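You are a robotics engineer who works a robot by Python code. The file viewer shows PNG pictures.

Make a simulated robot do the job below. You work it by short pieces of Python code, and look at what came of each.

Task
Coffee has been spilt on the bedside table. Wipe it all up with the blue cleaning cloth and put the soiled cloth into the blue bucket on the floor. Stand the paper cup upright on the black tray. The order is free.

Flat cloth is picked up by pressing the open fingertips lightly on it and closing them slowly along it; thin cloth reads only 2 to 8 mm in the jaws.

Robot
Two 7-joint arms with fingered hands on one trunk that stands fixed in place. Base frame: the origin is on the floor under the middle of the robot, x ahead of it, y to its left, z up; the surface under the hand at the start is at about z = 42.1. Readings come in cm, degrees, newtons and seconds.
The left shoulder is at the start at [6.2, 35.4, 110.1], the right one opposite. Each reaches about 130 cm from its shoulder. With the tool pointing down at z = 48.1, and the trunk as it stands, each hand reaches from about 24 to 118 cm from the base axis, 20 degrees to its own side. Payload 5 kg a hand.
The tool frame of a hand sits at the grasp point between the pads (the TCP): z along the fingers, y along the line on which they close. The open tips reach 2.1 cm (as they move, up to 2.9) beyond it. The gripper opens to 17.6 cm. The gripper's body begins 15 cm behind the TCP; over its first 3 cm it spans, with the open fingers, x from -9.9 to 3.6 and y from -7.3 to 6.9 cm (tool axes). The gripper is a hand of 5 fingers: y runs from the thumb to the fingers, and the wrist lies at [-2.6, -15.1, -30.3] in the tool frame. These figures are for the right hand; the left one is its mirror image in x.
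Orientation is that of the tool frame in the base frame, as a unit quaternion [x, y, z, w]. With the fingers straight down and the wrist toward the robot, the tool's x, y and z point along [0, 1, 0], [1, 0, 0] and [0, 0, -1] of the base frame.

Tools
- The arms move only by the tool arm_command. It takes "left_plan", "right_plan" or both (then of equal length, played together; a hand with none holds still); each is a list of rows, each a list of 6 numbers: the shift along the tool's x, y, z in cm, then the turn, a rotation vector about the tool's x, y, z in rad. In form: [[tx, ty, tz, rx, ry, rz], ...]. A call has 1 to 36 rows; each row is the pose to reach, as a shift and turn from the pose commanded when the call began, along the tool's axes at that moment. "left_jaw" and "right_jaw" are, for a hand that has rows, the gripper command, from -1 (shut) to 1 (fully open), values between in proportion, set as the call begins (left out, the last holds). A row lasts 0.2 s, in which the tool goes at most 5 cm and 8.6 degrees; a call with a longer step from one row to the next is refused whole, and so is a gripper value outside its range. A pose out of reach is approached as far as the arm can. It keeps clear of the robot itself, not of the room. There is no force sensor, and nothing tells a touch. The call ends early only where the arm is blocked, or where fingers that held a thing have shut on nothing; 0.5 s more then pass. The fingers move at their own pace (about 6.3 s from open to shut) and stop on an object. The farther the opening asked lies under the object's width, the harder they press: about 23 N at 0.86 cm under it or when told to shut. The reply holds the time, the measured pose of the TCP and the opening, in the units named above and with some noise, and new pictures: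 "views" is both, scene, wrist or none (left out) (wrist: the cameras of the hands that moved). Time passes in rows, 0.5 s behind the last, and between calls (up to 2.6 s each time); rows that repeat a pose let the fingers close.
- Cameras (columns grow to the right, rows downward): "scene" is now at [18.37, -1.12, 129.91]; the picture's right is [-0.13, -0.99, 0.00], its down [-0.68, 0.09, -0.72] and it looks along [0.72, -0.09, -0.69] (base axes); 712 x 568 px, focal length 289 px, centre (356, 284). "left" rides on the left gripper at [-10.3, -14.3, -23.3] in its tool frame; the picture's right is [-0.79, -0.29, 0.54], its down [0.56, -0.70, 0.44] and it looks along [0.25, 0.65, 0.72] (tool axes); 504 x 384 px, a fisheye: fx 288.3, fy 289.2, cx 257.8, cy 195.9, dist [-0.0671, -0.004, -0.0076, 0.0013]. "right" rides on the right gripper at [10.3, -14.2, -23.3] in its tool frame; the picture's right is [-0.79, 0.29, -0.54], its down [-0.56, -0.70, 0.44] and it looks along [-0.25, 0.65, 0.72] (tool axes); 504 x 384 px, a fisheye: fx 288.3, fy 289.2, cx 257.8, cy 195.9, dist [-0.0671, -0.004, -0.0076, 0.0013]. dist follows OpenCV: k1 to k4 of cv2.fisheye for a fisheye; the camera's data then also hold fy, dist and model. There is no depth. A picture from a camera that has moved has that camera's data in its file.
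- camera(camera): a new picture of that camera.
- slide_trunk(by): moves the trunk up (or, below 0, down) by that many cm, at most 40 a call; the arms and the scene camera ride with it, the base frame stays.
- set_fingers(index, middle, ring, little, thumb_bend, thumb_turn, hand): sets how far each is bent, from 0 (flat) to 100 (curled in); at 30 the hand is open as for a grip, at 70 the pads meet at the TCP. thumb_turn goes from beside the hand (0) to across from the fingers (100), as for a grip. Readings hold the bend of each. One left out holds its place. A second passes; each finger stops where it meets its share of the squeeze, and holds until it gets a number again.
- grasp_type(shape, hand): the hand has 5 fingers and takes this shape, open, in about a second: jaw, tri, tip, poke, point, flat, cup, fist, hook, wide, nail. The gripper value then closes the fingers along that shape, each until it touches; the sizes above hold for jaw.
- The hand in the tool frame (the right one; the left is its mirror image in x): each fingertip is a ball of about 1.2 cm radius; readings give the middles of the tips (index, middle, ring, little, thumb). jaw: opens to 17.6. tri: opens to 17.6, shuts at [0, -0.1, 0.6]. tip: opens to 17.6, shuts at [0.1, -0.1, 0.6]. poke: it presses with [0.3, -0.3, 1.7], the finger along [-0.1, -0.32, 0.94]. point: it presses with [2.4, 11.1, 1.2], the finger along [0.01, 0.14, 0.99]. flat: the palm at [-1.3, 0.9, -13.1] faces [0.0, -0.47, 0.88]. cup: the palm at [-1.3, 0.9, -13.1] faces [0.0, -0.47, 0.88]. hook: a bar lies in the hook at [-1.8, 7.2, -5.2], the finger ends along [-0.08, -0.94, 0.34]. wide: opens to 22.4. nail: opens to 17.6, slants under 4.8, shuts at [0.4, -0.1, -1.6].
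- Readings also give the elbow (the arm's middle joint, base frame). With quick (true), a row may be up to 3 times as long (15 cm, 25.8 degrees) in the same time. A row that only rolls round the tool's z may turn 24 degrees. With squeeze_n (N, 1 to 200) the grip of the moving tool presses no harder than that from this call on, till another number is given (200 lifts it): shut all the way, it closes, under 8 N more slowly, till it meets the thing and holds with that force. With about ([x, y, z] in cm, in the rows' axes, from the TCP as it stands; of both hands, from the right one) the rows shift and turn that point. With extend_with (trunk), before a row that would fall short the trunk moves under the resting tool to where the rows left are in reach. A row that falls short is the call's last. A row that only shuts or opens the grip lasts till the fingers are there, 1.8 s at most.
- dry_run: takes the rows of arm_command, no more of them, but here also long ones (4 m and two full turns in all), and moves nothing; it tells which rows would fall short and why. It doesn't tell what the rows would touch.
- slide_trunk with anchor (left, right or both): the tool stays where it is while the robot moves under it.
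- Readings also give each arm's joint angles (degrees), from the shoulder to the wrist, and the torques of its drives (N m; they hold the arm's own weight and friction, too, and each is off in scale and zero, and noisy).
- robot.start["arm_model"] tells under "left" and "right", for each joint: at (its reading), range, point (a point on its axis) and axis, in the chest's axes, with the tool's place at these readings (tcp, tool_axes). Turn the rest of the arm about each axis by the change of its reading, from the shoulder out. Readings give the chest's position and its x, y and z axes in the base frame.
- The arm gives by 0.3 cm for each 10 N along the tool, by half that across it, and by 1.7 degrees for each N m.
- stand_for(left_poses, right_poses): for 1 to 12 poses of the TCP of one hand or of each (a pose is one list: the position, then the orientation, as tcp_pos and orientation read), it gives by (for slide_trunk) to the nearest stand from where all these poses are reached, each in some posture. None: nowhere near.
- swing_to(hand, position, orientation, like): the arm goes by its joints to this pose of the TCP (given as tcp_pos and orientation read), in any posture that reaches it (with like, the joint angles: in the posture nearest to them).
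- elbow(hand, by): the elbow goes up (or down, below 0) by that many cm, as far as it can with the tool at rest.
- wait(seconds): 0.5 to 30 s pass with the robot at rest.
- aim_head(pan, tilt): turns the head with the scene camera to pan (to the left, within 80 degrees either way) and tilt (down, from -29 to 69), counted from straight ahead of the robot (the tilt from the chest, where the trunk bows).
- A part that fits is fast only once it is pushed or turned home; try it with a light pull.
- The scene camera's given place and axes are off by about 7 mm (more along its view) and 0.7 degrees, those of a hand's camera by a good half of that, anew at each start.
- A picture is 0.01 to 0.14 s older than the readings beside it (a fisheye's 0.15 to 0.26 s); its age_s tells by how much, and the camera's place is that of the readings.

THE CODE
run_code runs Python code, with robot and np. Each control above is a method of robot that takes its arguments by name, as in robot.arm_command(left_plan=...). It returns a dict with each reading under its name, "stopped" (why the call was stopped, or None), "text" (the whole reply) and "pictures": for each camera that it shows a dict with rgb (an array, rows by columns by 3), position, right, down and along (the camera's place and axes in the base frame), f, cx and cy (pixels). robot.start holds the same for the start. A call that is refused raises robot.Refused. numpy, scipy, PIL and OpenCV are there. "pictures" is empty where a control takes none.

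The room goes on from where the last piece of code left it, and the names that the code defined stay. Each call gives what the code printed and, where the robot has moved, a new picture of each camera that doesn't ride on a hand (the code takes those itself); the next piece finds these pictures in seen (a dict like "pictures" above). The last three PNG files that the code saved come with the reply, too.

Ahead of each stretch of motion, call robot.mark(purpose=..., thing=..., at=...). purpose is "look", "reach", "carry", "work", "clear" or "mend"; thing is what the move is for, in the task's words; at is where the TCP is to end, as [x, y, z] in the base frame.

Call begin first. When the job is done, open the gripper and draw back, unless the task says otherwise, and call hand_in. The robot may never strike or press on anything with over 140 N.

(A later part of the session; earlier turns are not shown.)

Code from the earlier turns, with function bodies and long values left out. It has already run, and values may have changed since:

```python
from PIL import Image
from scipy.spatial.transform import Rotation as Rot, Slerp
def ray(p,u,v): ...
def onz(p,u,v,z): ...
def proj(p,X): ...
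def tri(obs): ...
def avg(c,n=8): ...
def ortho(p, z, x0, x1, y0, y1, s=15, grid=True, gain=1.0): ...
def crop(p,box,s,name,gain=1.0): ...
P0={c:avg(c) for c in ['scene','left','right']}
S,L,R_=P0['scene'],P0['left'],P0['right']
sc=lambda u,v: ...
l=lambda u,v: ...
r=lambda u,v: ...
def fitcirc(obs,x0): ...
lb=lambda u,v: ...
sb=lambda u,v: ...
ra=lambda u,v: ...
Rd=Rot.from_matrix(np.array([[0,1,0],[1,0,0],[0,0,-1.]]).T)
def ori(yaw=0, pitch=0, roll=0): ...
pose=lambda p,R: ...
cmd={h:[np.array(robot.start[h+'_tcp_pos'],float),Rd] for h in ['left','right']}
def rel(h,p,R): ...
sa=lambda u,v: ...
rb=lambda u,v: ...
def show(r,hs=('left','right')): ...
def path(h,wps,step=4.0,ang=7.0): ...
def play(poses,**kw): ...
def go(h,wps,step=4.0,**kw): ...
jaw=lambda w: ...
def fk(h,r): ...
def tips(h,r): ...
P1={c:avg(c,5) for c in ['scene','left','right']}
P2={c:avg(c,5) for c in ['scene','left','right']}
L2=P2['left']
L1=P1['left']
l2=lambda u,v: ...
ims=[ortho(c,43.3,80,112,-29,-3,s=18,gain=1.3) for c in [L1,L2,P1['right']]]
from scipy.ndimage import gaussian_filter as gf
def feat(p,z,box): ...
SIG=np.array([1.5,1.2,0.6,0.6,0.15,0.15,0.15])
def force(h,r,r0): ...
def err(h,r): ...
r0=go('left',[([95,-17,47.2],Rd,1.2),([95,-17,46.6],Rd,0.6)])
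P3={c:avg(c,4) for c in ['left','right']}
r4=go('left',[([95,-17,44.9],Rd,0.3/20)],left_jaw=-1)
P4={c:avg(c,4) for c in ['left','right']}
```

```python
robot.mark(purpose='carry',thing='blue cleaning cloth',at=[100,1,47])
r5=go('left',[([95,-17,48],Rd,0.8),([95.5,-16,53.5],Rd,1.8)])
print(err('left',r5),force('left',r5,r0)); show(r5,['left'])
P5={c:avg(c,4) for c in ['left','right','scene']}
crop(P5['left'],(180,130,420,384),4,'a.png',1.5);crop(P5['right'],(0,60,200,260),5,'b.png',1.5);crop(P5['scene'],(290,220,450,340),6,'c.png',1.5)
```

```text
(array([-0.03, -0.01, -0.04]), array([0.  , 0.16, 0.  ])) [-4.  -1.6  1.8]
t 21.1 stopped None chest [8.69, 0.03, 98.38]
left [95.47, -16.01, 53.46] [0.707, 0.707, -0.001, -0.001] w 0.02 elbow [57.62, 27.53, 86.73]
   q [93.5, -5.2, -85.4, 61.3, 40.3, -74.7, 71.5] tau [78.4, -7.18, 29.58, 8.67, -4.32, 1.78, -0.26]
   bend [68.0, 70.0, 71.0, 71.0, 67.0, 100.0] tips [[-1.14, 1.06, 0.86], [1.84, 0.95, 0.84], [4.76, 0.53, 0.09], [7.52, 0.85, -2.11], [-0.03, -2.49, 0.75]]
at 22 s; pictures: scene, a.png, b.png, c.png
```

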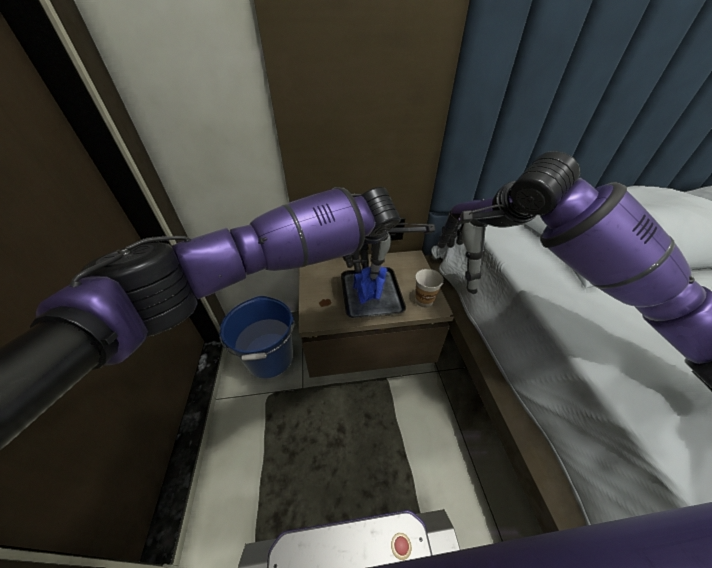

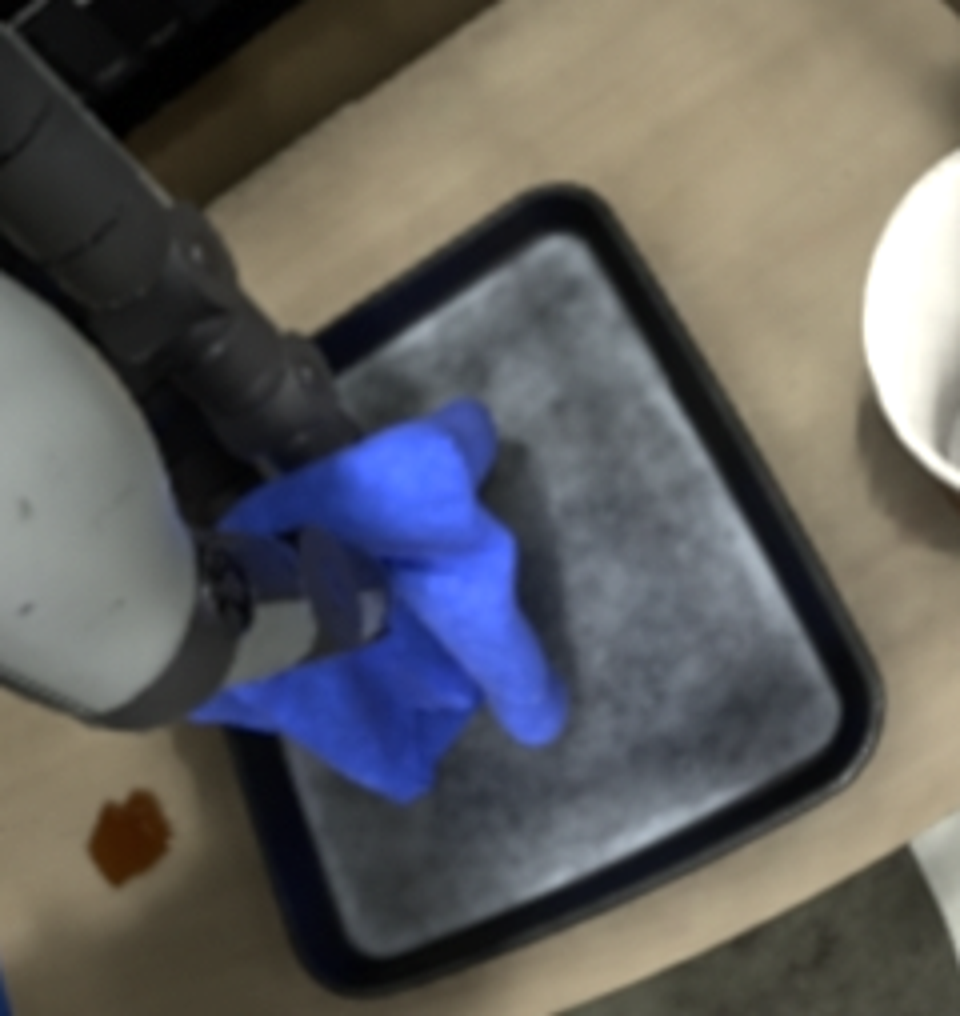

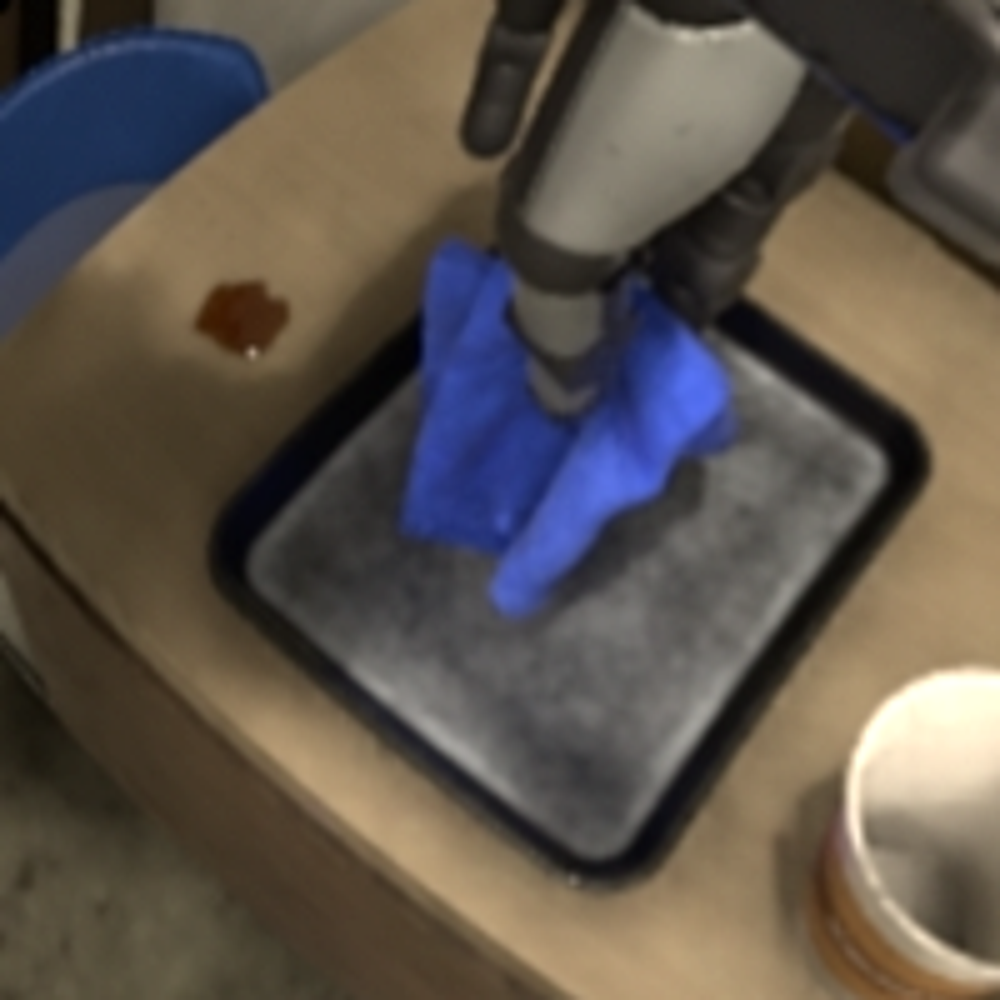

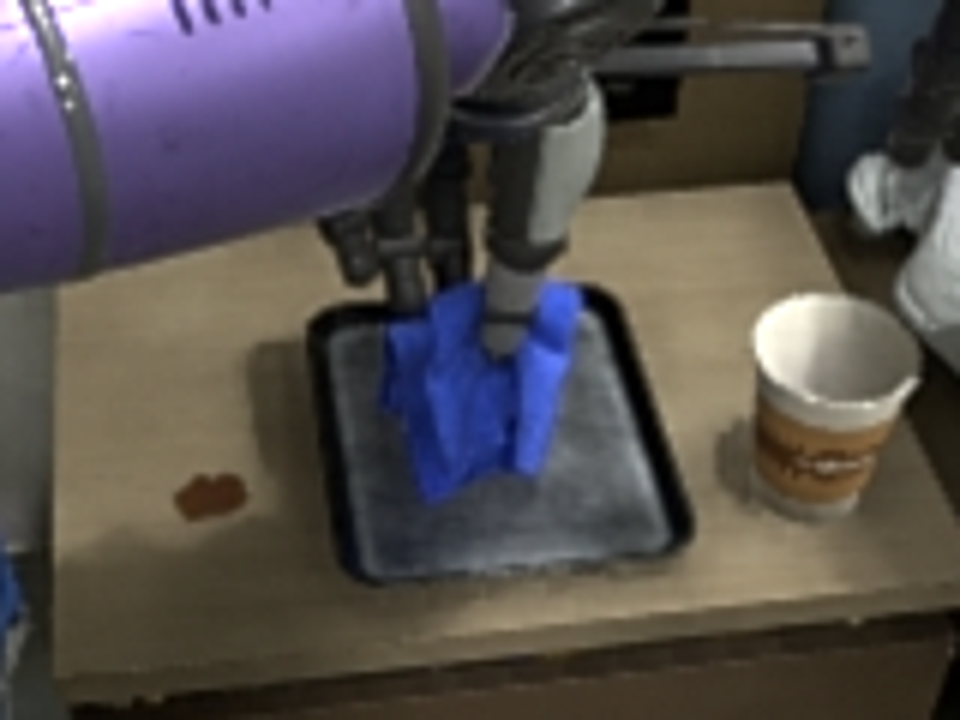

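```python
print('stain',tri([(P5['left'],180+130/4-.5,130+838/4-.5),(P5['right'],242/5-.5,60+317/5-.5),l(837,367)]))
robot.mark(purpose='carry',thing='blue cleaning cloth',at=[96,0.7,45.3])
r6=go('left',[([95.5,-11,55],Rd,2.8),([95.5,-3,55],Rd,4),([95.5,0.7,52.5],Rd,2.5),([96,0.7,47.2],Rd,1.1)])
print(err('left',r6),r6['left_joint torques'])
robot.mark(purpose='work',thing='spilt coffee',at=[96,0.7,45.1])
for z in [45.6,45.1]:
    r7=go('left',[([96,0.7,z],Rd,0.45)])
    e=err('left',r7);print(z,e,r7['left_joint torques'],force('left',r7,r6),r7['left_fingertips'])
    if e[0][2]>0.25: break
P7={c:avg(c,4) for c in ['left','right','scene']}
crop(P7['left'],(180,130,420,384),4,'a.png',1.5);crop(P7['right'],(0,40,160,220),5,'b.png',1.5);crop(P7['scene'],(270,220,430,340),6,'c.png',1.5)
```

```text
stain (array([93.84,  1.62, 42.16]), [0.28, 0.3, 0.24])
(array([-0.05,  0.03, -0.08]), array([0.16, 0.  , 0.  ])) [78.12, -3.13, 32.77, 10.31, -3.85, 1.58, 0.0]
45.6 (array([ 0.04, -0.01,  0.41]), array([0.24, 0.24, 0.  ])) [71.64, -2.11, 29.68, 10.89, -3.01, 0.94, -0.25] [ 1.7 -0.6  4.6] [[-1.18, 0.99, 0.9], [1.84, 0.95, 0.84], [4.76, 0.53, 0.09], [7.52, 0.85, -2.11], [-0.03, -2.49, 0.75]]
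at 26 s; pictures: scene, a.png, b.png, c.png
```

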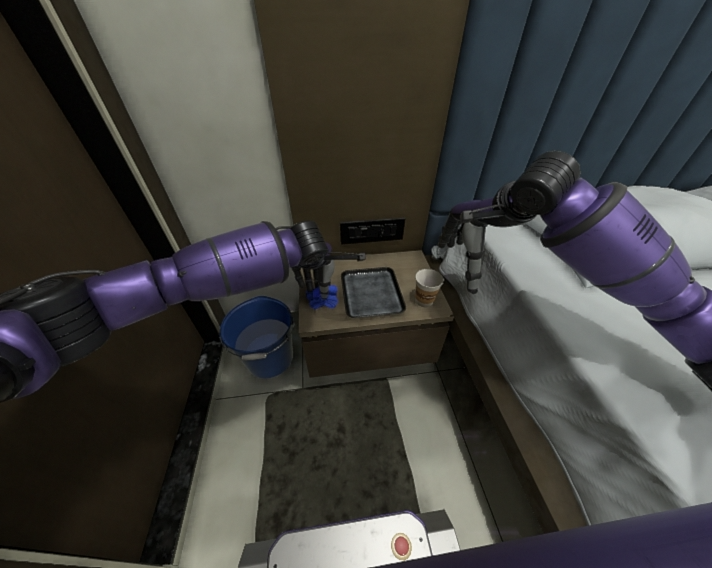

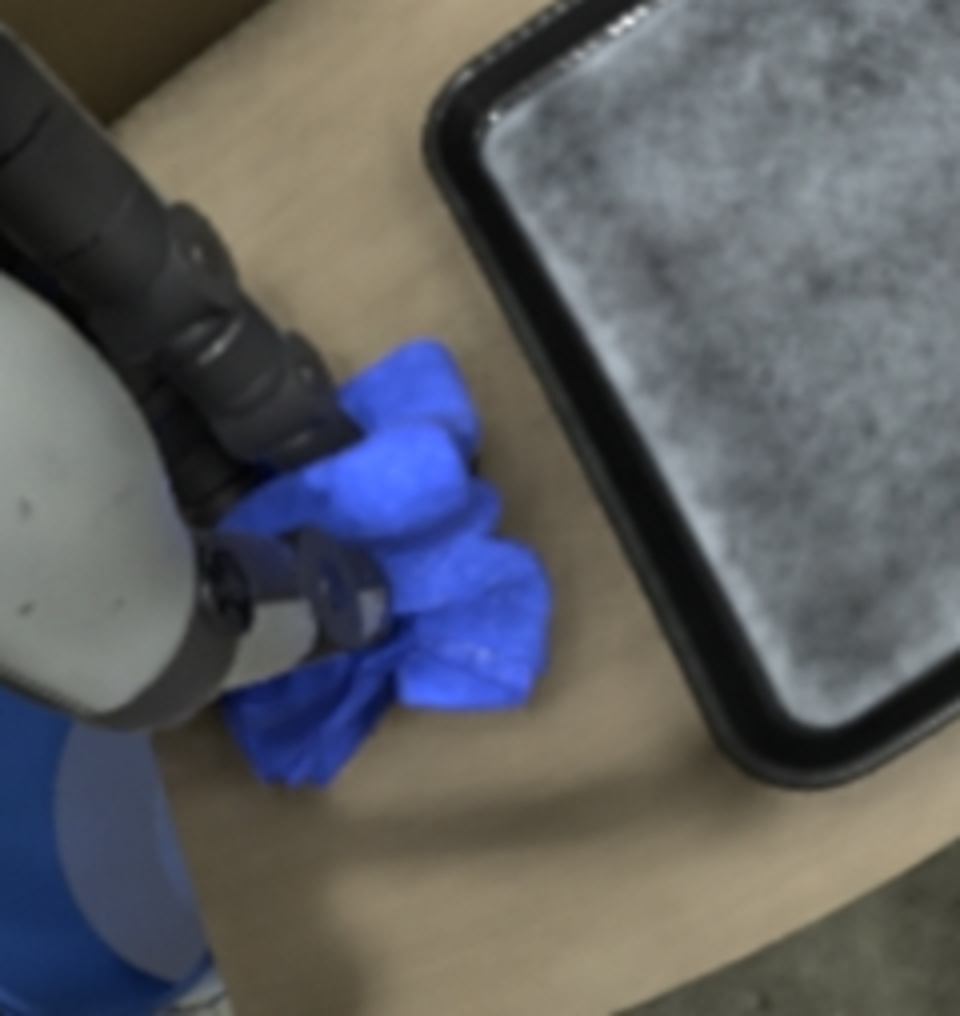

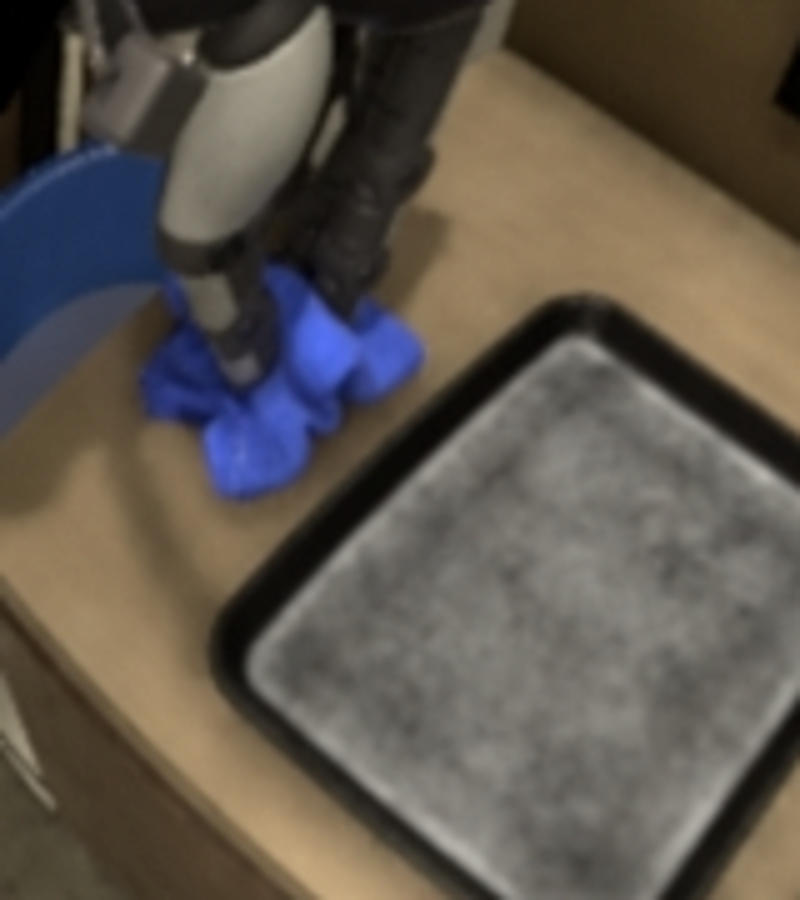

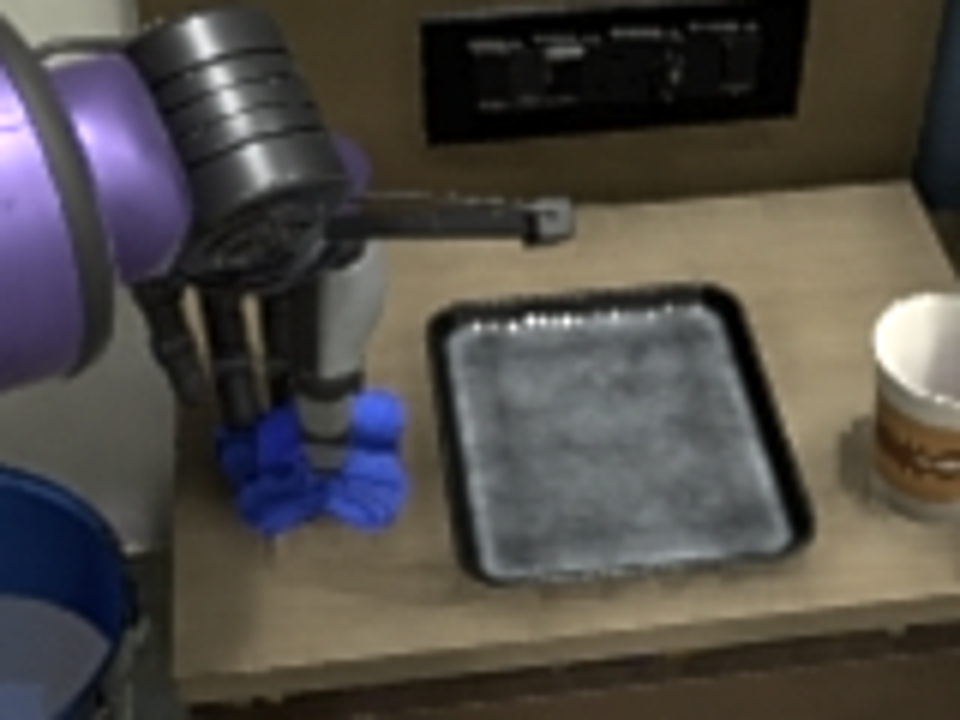

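```python
robot.mark(purpose='work',thing='spilt coffee',at=[105,1.2,45.6])
r8=go('left',[([90,0.7,45.6],Rd,0.8),([90,1.4,45.6],Rd,0.8),([105,1.2,45.6],Rd,0.9)])
print(err('left',r8),force('left',r8,r6)); show(r8,['left'])
P8={c:avg(c,6) for c in ['left','right','scene']}
crop(P8['left'],(180,130,420,384),4,'a.png',1.5);crop(P8['right'],(0,40,160,220),5,'b.png',1.5);crop(P8['scene'],(270,220,430,340),6,'c.png',1.5)
```

```text
(array([-0.12,  0.11, -0.02]), array([0.08, 0.73, 0.16])) [-5.4  3.7 10.3]
t 31.4 stopped None chest [8.73, -0.02, 98.2]
left [104.88, 1.31, 45.58] [0.706, 0.708, -0.004, -0.005] w 0.02 elbow [57.02, 36.74, 83.78]
   q [90.0, 5.7, -84.8, 55.8, 42.3, -61.8, 60.3] tau [83.48, -3.08, 26.61, 8.41, -3.07, 2.66, -0.29]
   bend [67.0, 70.0, 71.0, 71.0, 67.0, 100.0] tips [[-1.18, 0.99, 0.9], [1.84, 0.95, 0.84], [4.76, 0.53, 0.09], [7.52, 0.85, -2.11], [-0.03, -2.49, 0.75]]
at 31 s; pictures: scene, a.png, b.png, c.png
```

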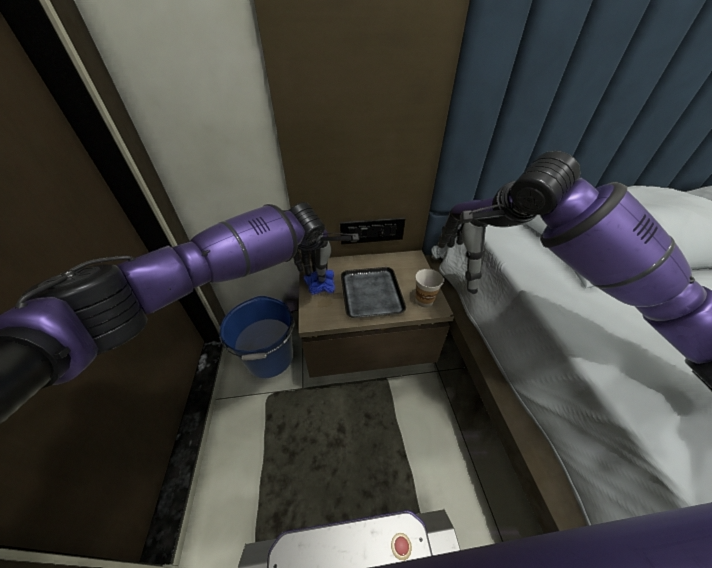

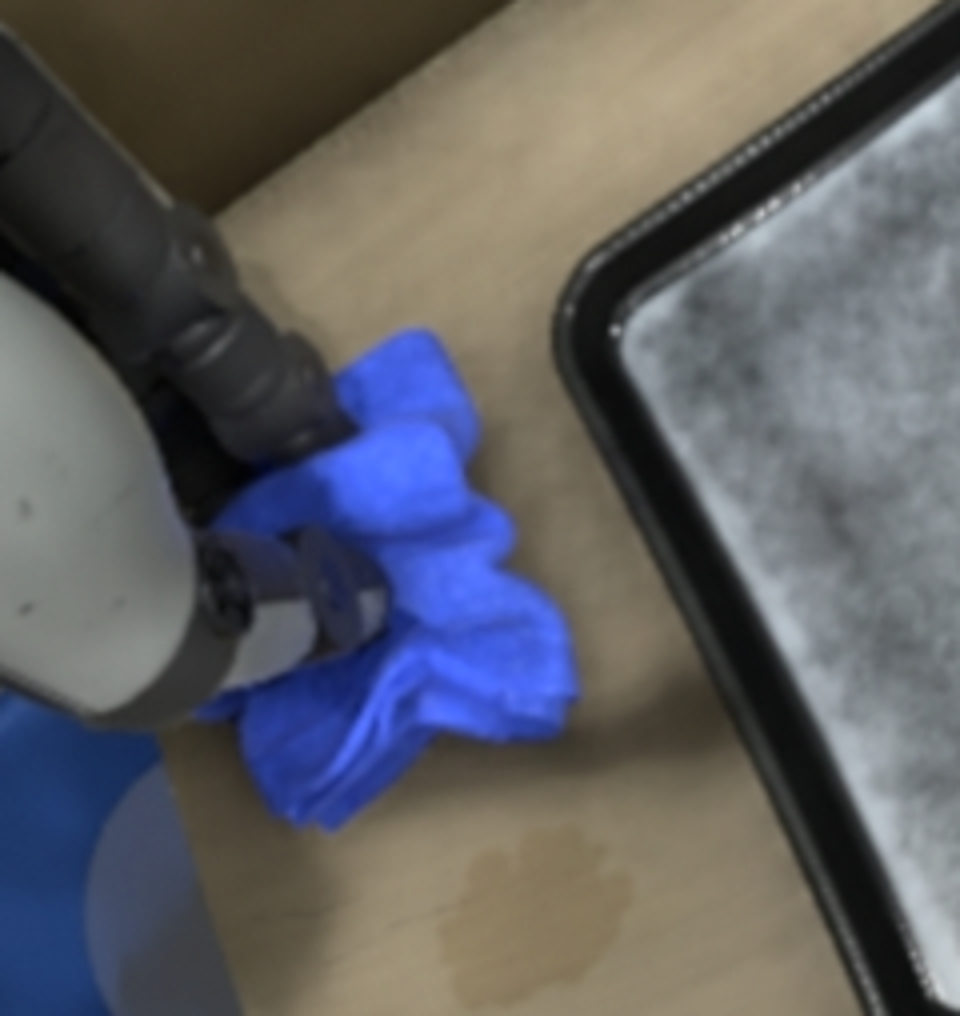

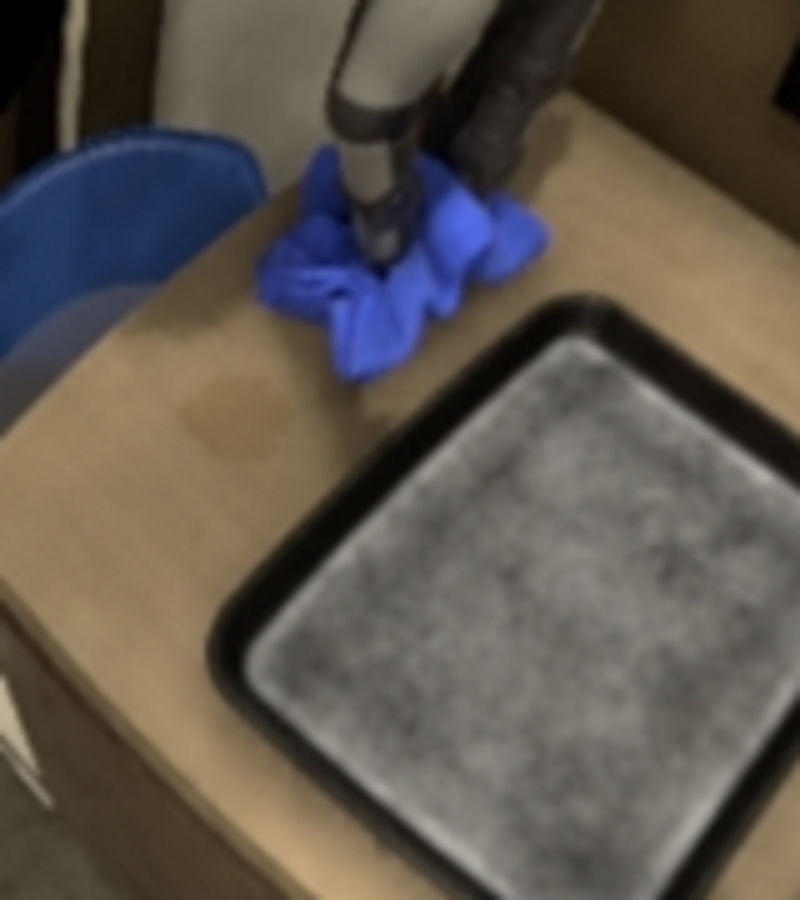

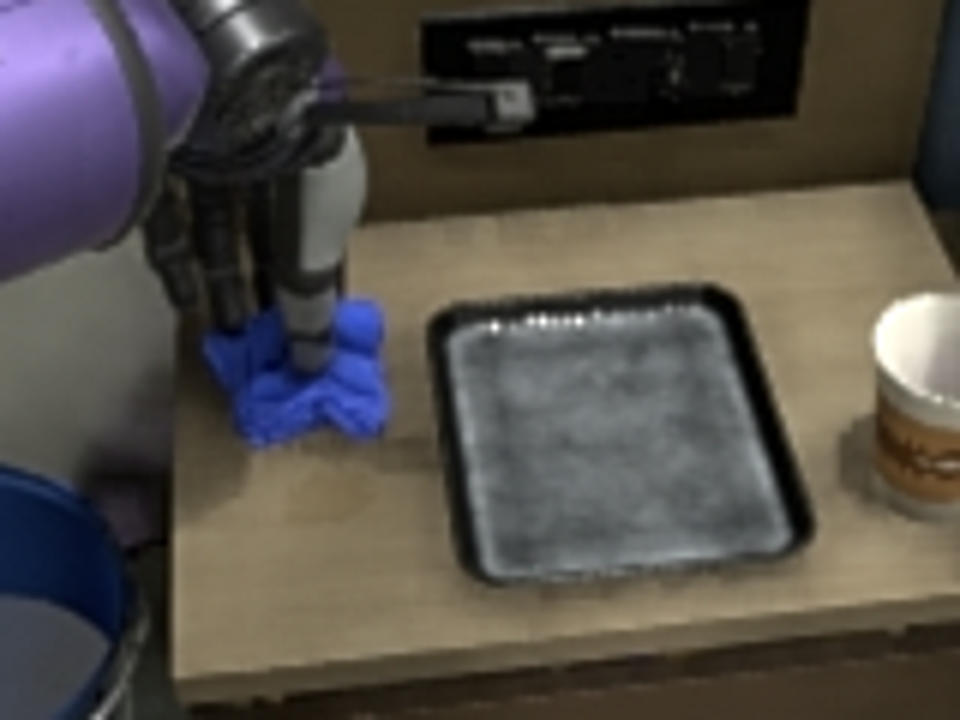

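```python
def film(Ps,name='a.png'):
    rows=[]
    for mode in [0,1]:
        ims=[]
        for c in ['left','right','scene']:
            if mode==0: ims.append(ortho(Ps[c],42.1,80,112,-7,12,s=16,gain=1.4))
            else:
                o=ortho(Ps[c],42.1,80,112,-7,12,s=16,grid=False).astype(float)
                q=gf(np.log((o[...,2]+1)/(o[...,0]+1)),2.5); m=np.median(q[250:420,60:240])
                g=np.clip(160+(q-m)*700,0,255).astype(np.uint8); ims.append(np.dstack([g]*3))
        rows.append(np.hstack(ims))
    Image.fromarray(np.vstack(rows)).save(name)
film(P8,'a.png')
robot.mark(purpose='work',thing='spilt coffee',at=[104,1.6,45.0])
r9=go('left',[([101,0.4,45.0],Rd,1.0),([89.5,0.2,45.0],Rd,1.1),([89.5,1.8,45.0],Rd,1.0),([104,1.6,45.0],Rd,1.1)])
print(err('left',r9),force('left',r9,r6)); show(r9,['left'])
P9={c:avg(c,6) for c in ['left','right','scene']}
film(P9,'b.png');crop(P9['left'],(180,130,420,384),4,'c.png',1.5)
```

```text
(array([-0.09, -0.03,  0.32]), array([0.  , 0.65, 0.  ])) [-6.4  3.1 14.8]
t 38.3 stopped None chest [8.7, -0.01, 98.18]
left [103.91, 1.57, 45.32] [0.707, 0.707, -0.004, -0.004] w 0.02 elbow [57.14, 38.07, 83.47]
   q [89.9, 7.2, -85.7, 59.0, 41.9, -62.5, 62.1] tau [79.99, -1.68, 24.97, 6.73, -2.96, 2.21, -0.33]
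   bend [67.0, 70.0, 71.0, 71.0, 67.0, 100.0] tips [[-1.18, 0.99, 0.9], [1.84, 0.95, 0.84], [4.76, 0.53, 0.09], [7.52, 0.85, -2.11], [-0.03, -2.49, 0.75]]
at 38 s; pictures: scene, a.png, b.png, c.png
```

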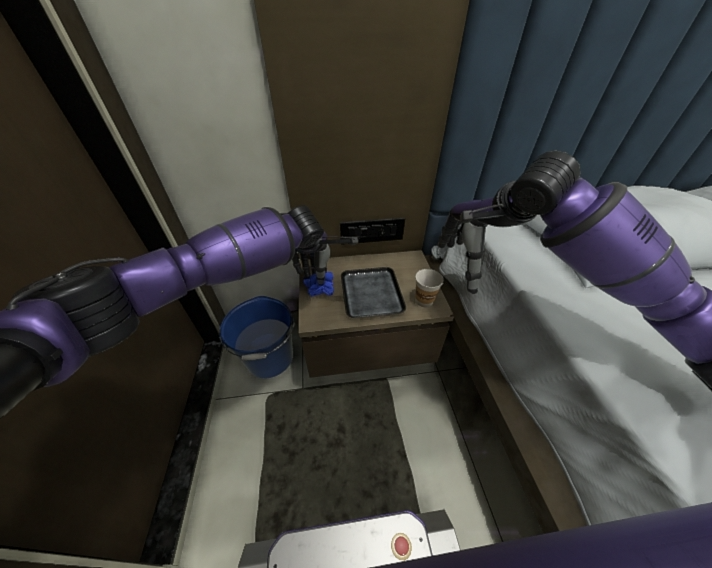

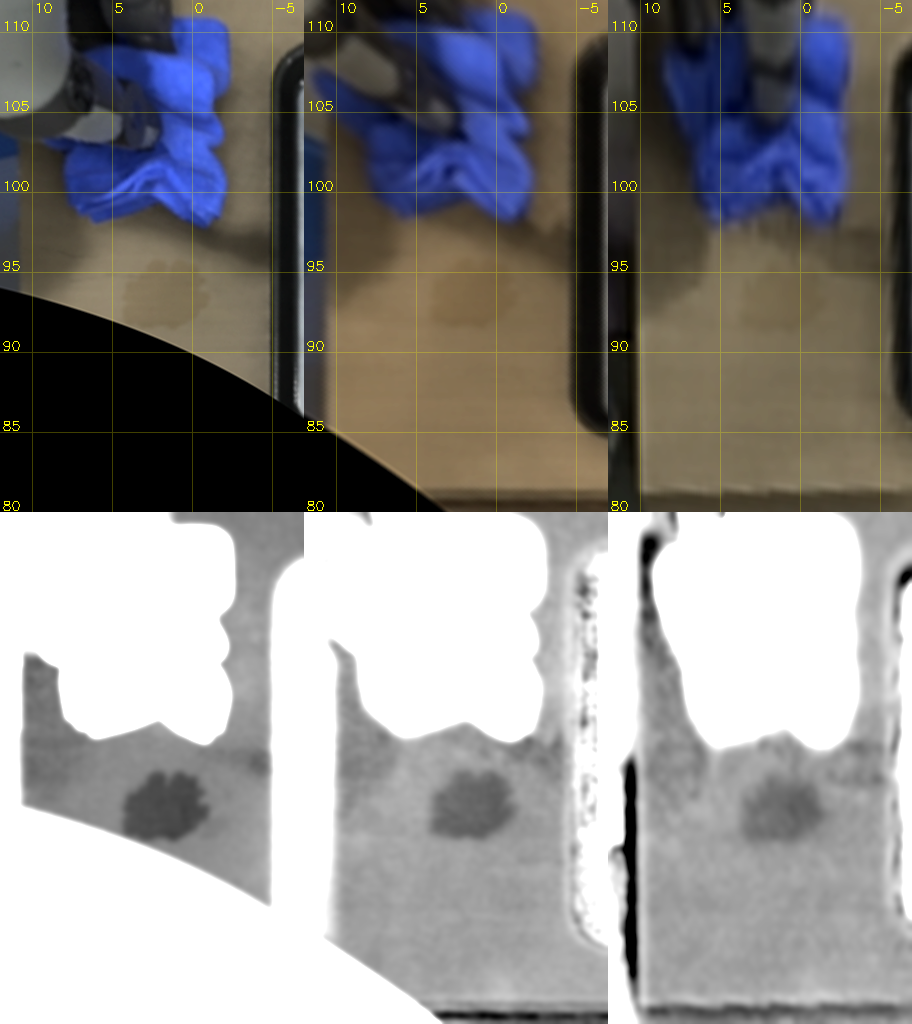

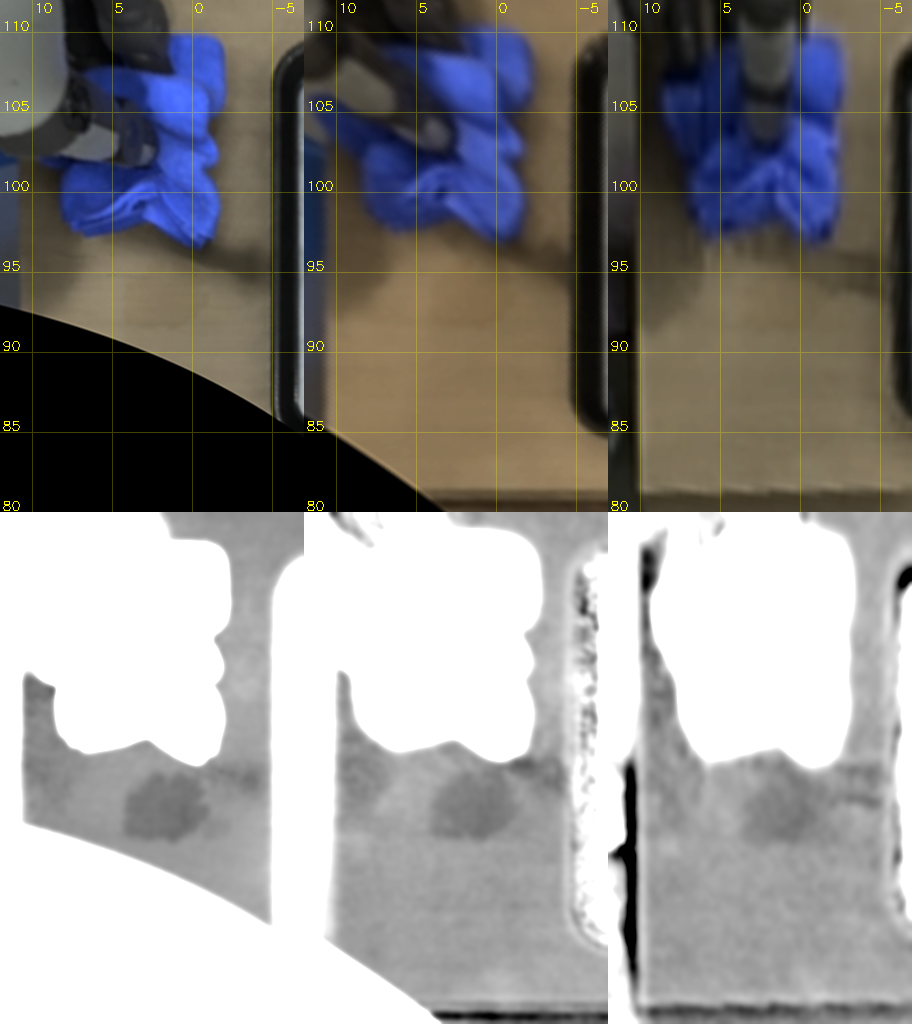

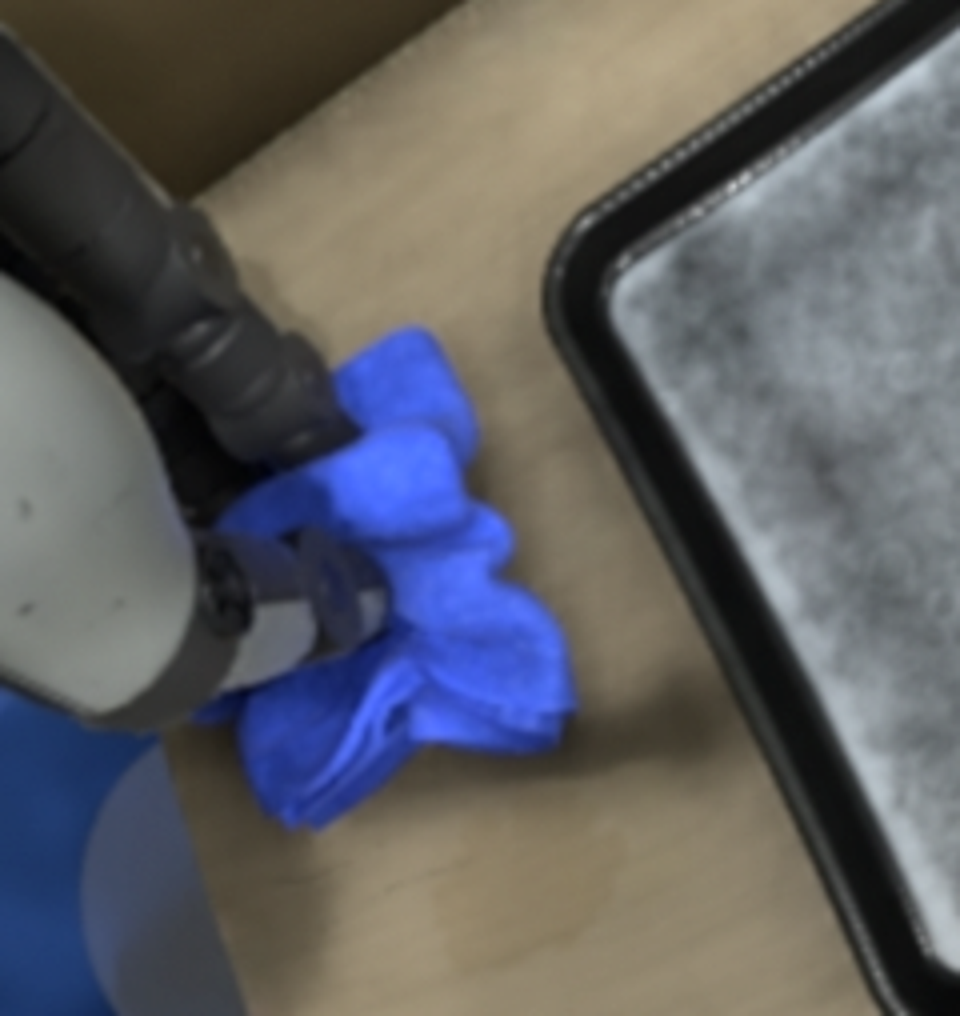

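```python
robot.mark(purpose='work',thing='spilt coffee',at=[105,1.0,45.0])
r10=go('left',[([90,1.0,45.0],Rd,1.5),([98.5,0.0,45.0],Rd,1.3),([90,0.8,45.0],Rd,1.3),([105,1.0,45.0],Rd,1.4)])
print(err('left',r10),force('left',r10,r6)); show(r10,['left'])
P10={c:avg(c,8) for c in ['left','right','scene']}
film(P10,'b.png');crop(P10['left'],(180,130,420,384),4,'c.png',1.5)
def contrast(p):
    o=ortho(p,42.1,90,97,-4,7,s=10,grid=False).astype(float); q=np.log((o[...,2]+1)/(o[...,0]+1))
    return round(q[25:42,40:68].mean()-0.5*(q[20:32,10:22].mean()+q[28:45,85:98].mean()),4)
for Ps in [P8,P9,P10]: print([contrast(Ps[c]) for c in ['left','right','scene']])
print([contrast(P0[c]) for c in ['left','right','scene']])
```

```text
(array([-0.13,  0.04,  0.29]), array([0.08, 1.05, 0.  ])) [-5.1  3.6 14.3]
t 45.6 stopped None chest [8.7, 0.01, 98.44]
left [104.87, 1.04, 45.29] [0.707, 0.707, -0.006, -0.007] w 0.02 elbow [57.49, 36.15, 83.59]
   q [89.7, 5.2, -84.7, 54.9, 42.6, -61.6, 59.7] tau [79.97, -2.85, 24.74, 7.77, -2.65, 2.21, -0.37]
   bend [67.0, 70.0, 71.0, 71.0, 67.0, 100.0] tips [[-1.18, 0.99, 0.9], [1.84, 0.95, 0.84], [4.76, 0.53, 0.09], [7.52, 0.85, -2.11], [-0.03, -2.49, 0.75]]
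[np.float64(-0.0942), np.float64(-0.0878), np.float64(-0.0706)]
[np.float64(-0.0547), np.float64(-0.0587), np.float64(-0.0428)]
[np.float64(-0.0282), np.float64(-0.0284), np.float64(-0.025)]
[np.float64(-0.8124), np.float64(-1.4177), np.float64(-0.7033)]
at 46 s; pictures: scene, b.png, c.png
```

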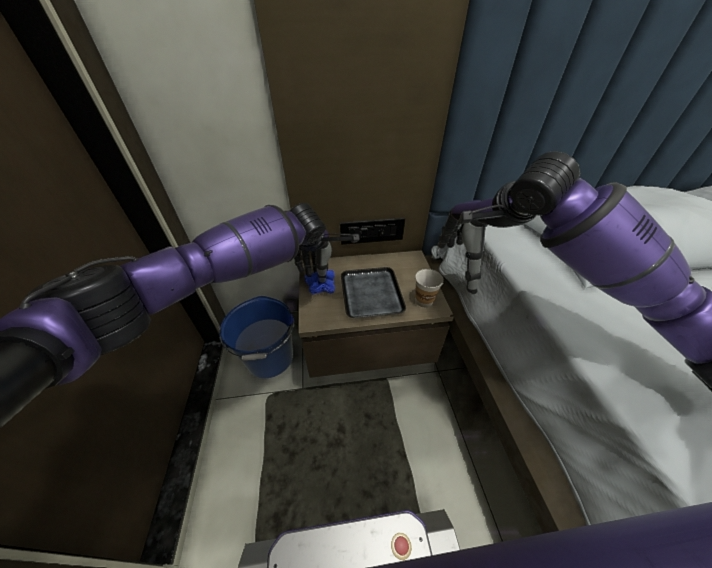

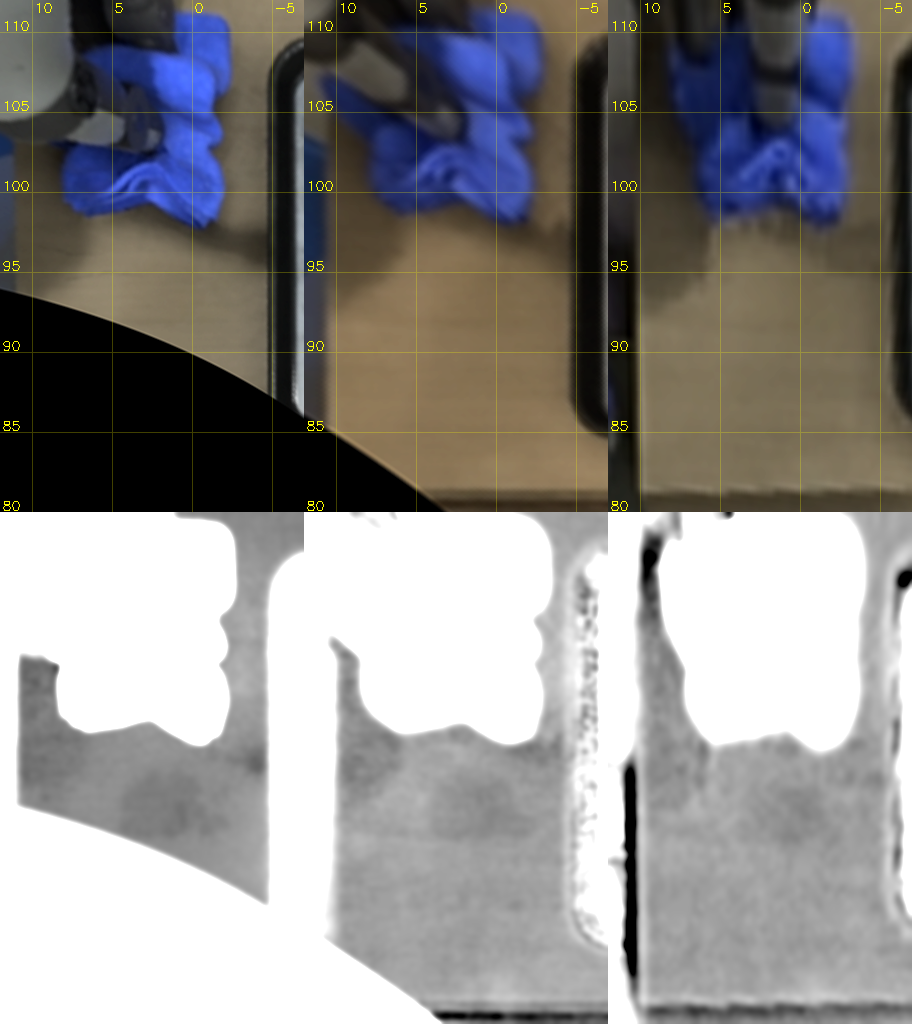

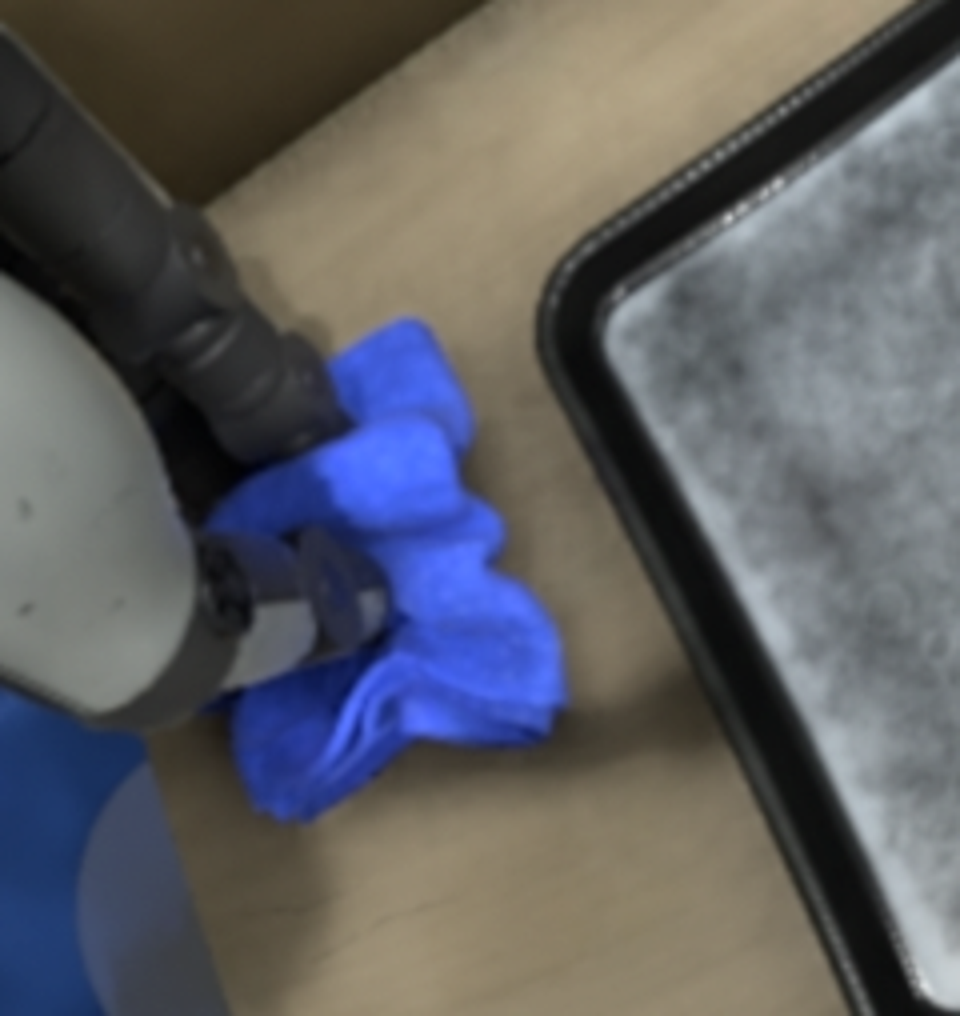

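```python
robot.mark(purpose='work',thing='spilt coffee',at=[105,1.8,45.0])
r11=go('left',[([90,1.8,45.0],Rd,1.5),([98.5,0.3,45.0],Rd,1.3),([90,1.2,45.0],Rd,1.3),([105,1.8,45.0],Rd,1.4)])
print(err('left',r11),force('left',r11,r6)); show(r11,['left'])
P11={c:avg(c,8) for c in ['left','right','scene']}
film(P11,'a.png')
print([contrast(P11[c]) for c in ['left','right','scene']])
Image.fromarray(np.vstack([ortho(P11[c],42.1,78,121,-45,13,s=14,gain=1.4,grid=False) for c in ['right','scene']])).save('b.png')
# close look at the dark mark on the front right corner
ims=[ortho(p,42.1,78,88,-45,-35,s=35,gain=1.5) for p in [P11['right'],P2['left'],P5['left'],P11['scene']]]
Image.fromarray(np.hstack(ims)).save('c.png')
```

```text
(array([-0.15,  0.1 ,  0.42]), array([0.08, 0.73, 0.  ])) [-7.4  2.6 16. ]
t 53.3 stopped None chest [8.77, 0.16, 98.23]
left [104.85, 1.9, 45.42] [0.707, 0.707, -0.004, -0.005] w 0.02 elbow [57.17, 37.14, 83.65]
   q [90.1, 6.3, -85.4, 56.3, 42.7, -61.5, 60.4] tau [78.69, -0.03, 24.78, 6.08, -3.1, 2.16, -0.63]
   bend [67.0, 70.0, 71.0, 71.0, 67.0, 100.0] tips [[-1.18, 0.99, 0.9], [1.84, 0.95, 0.84], [4.76, 0.53, 0.09], [7.52, 0.85, -2.11], [-0.03, -2.49, 0.75]]
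[np.float64(-0.0095), np.float64(-0.005), np.float64(-0.0099)]
at 53 s; pictures: scene, a.png, b.png, c.png
```

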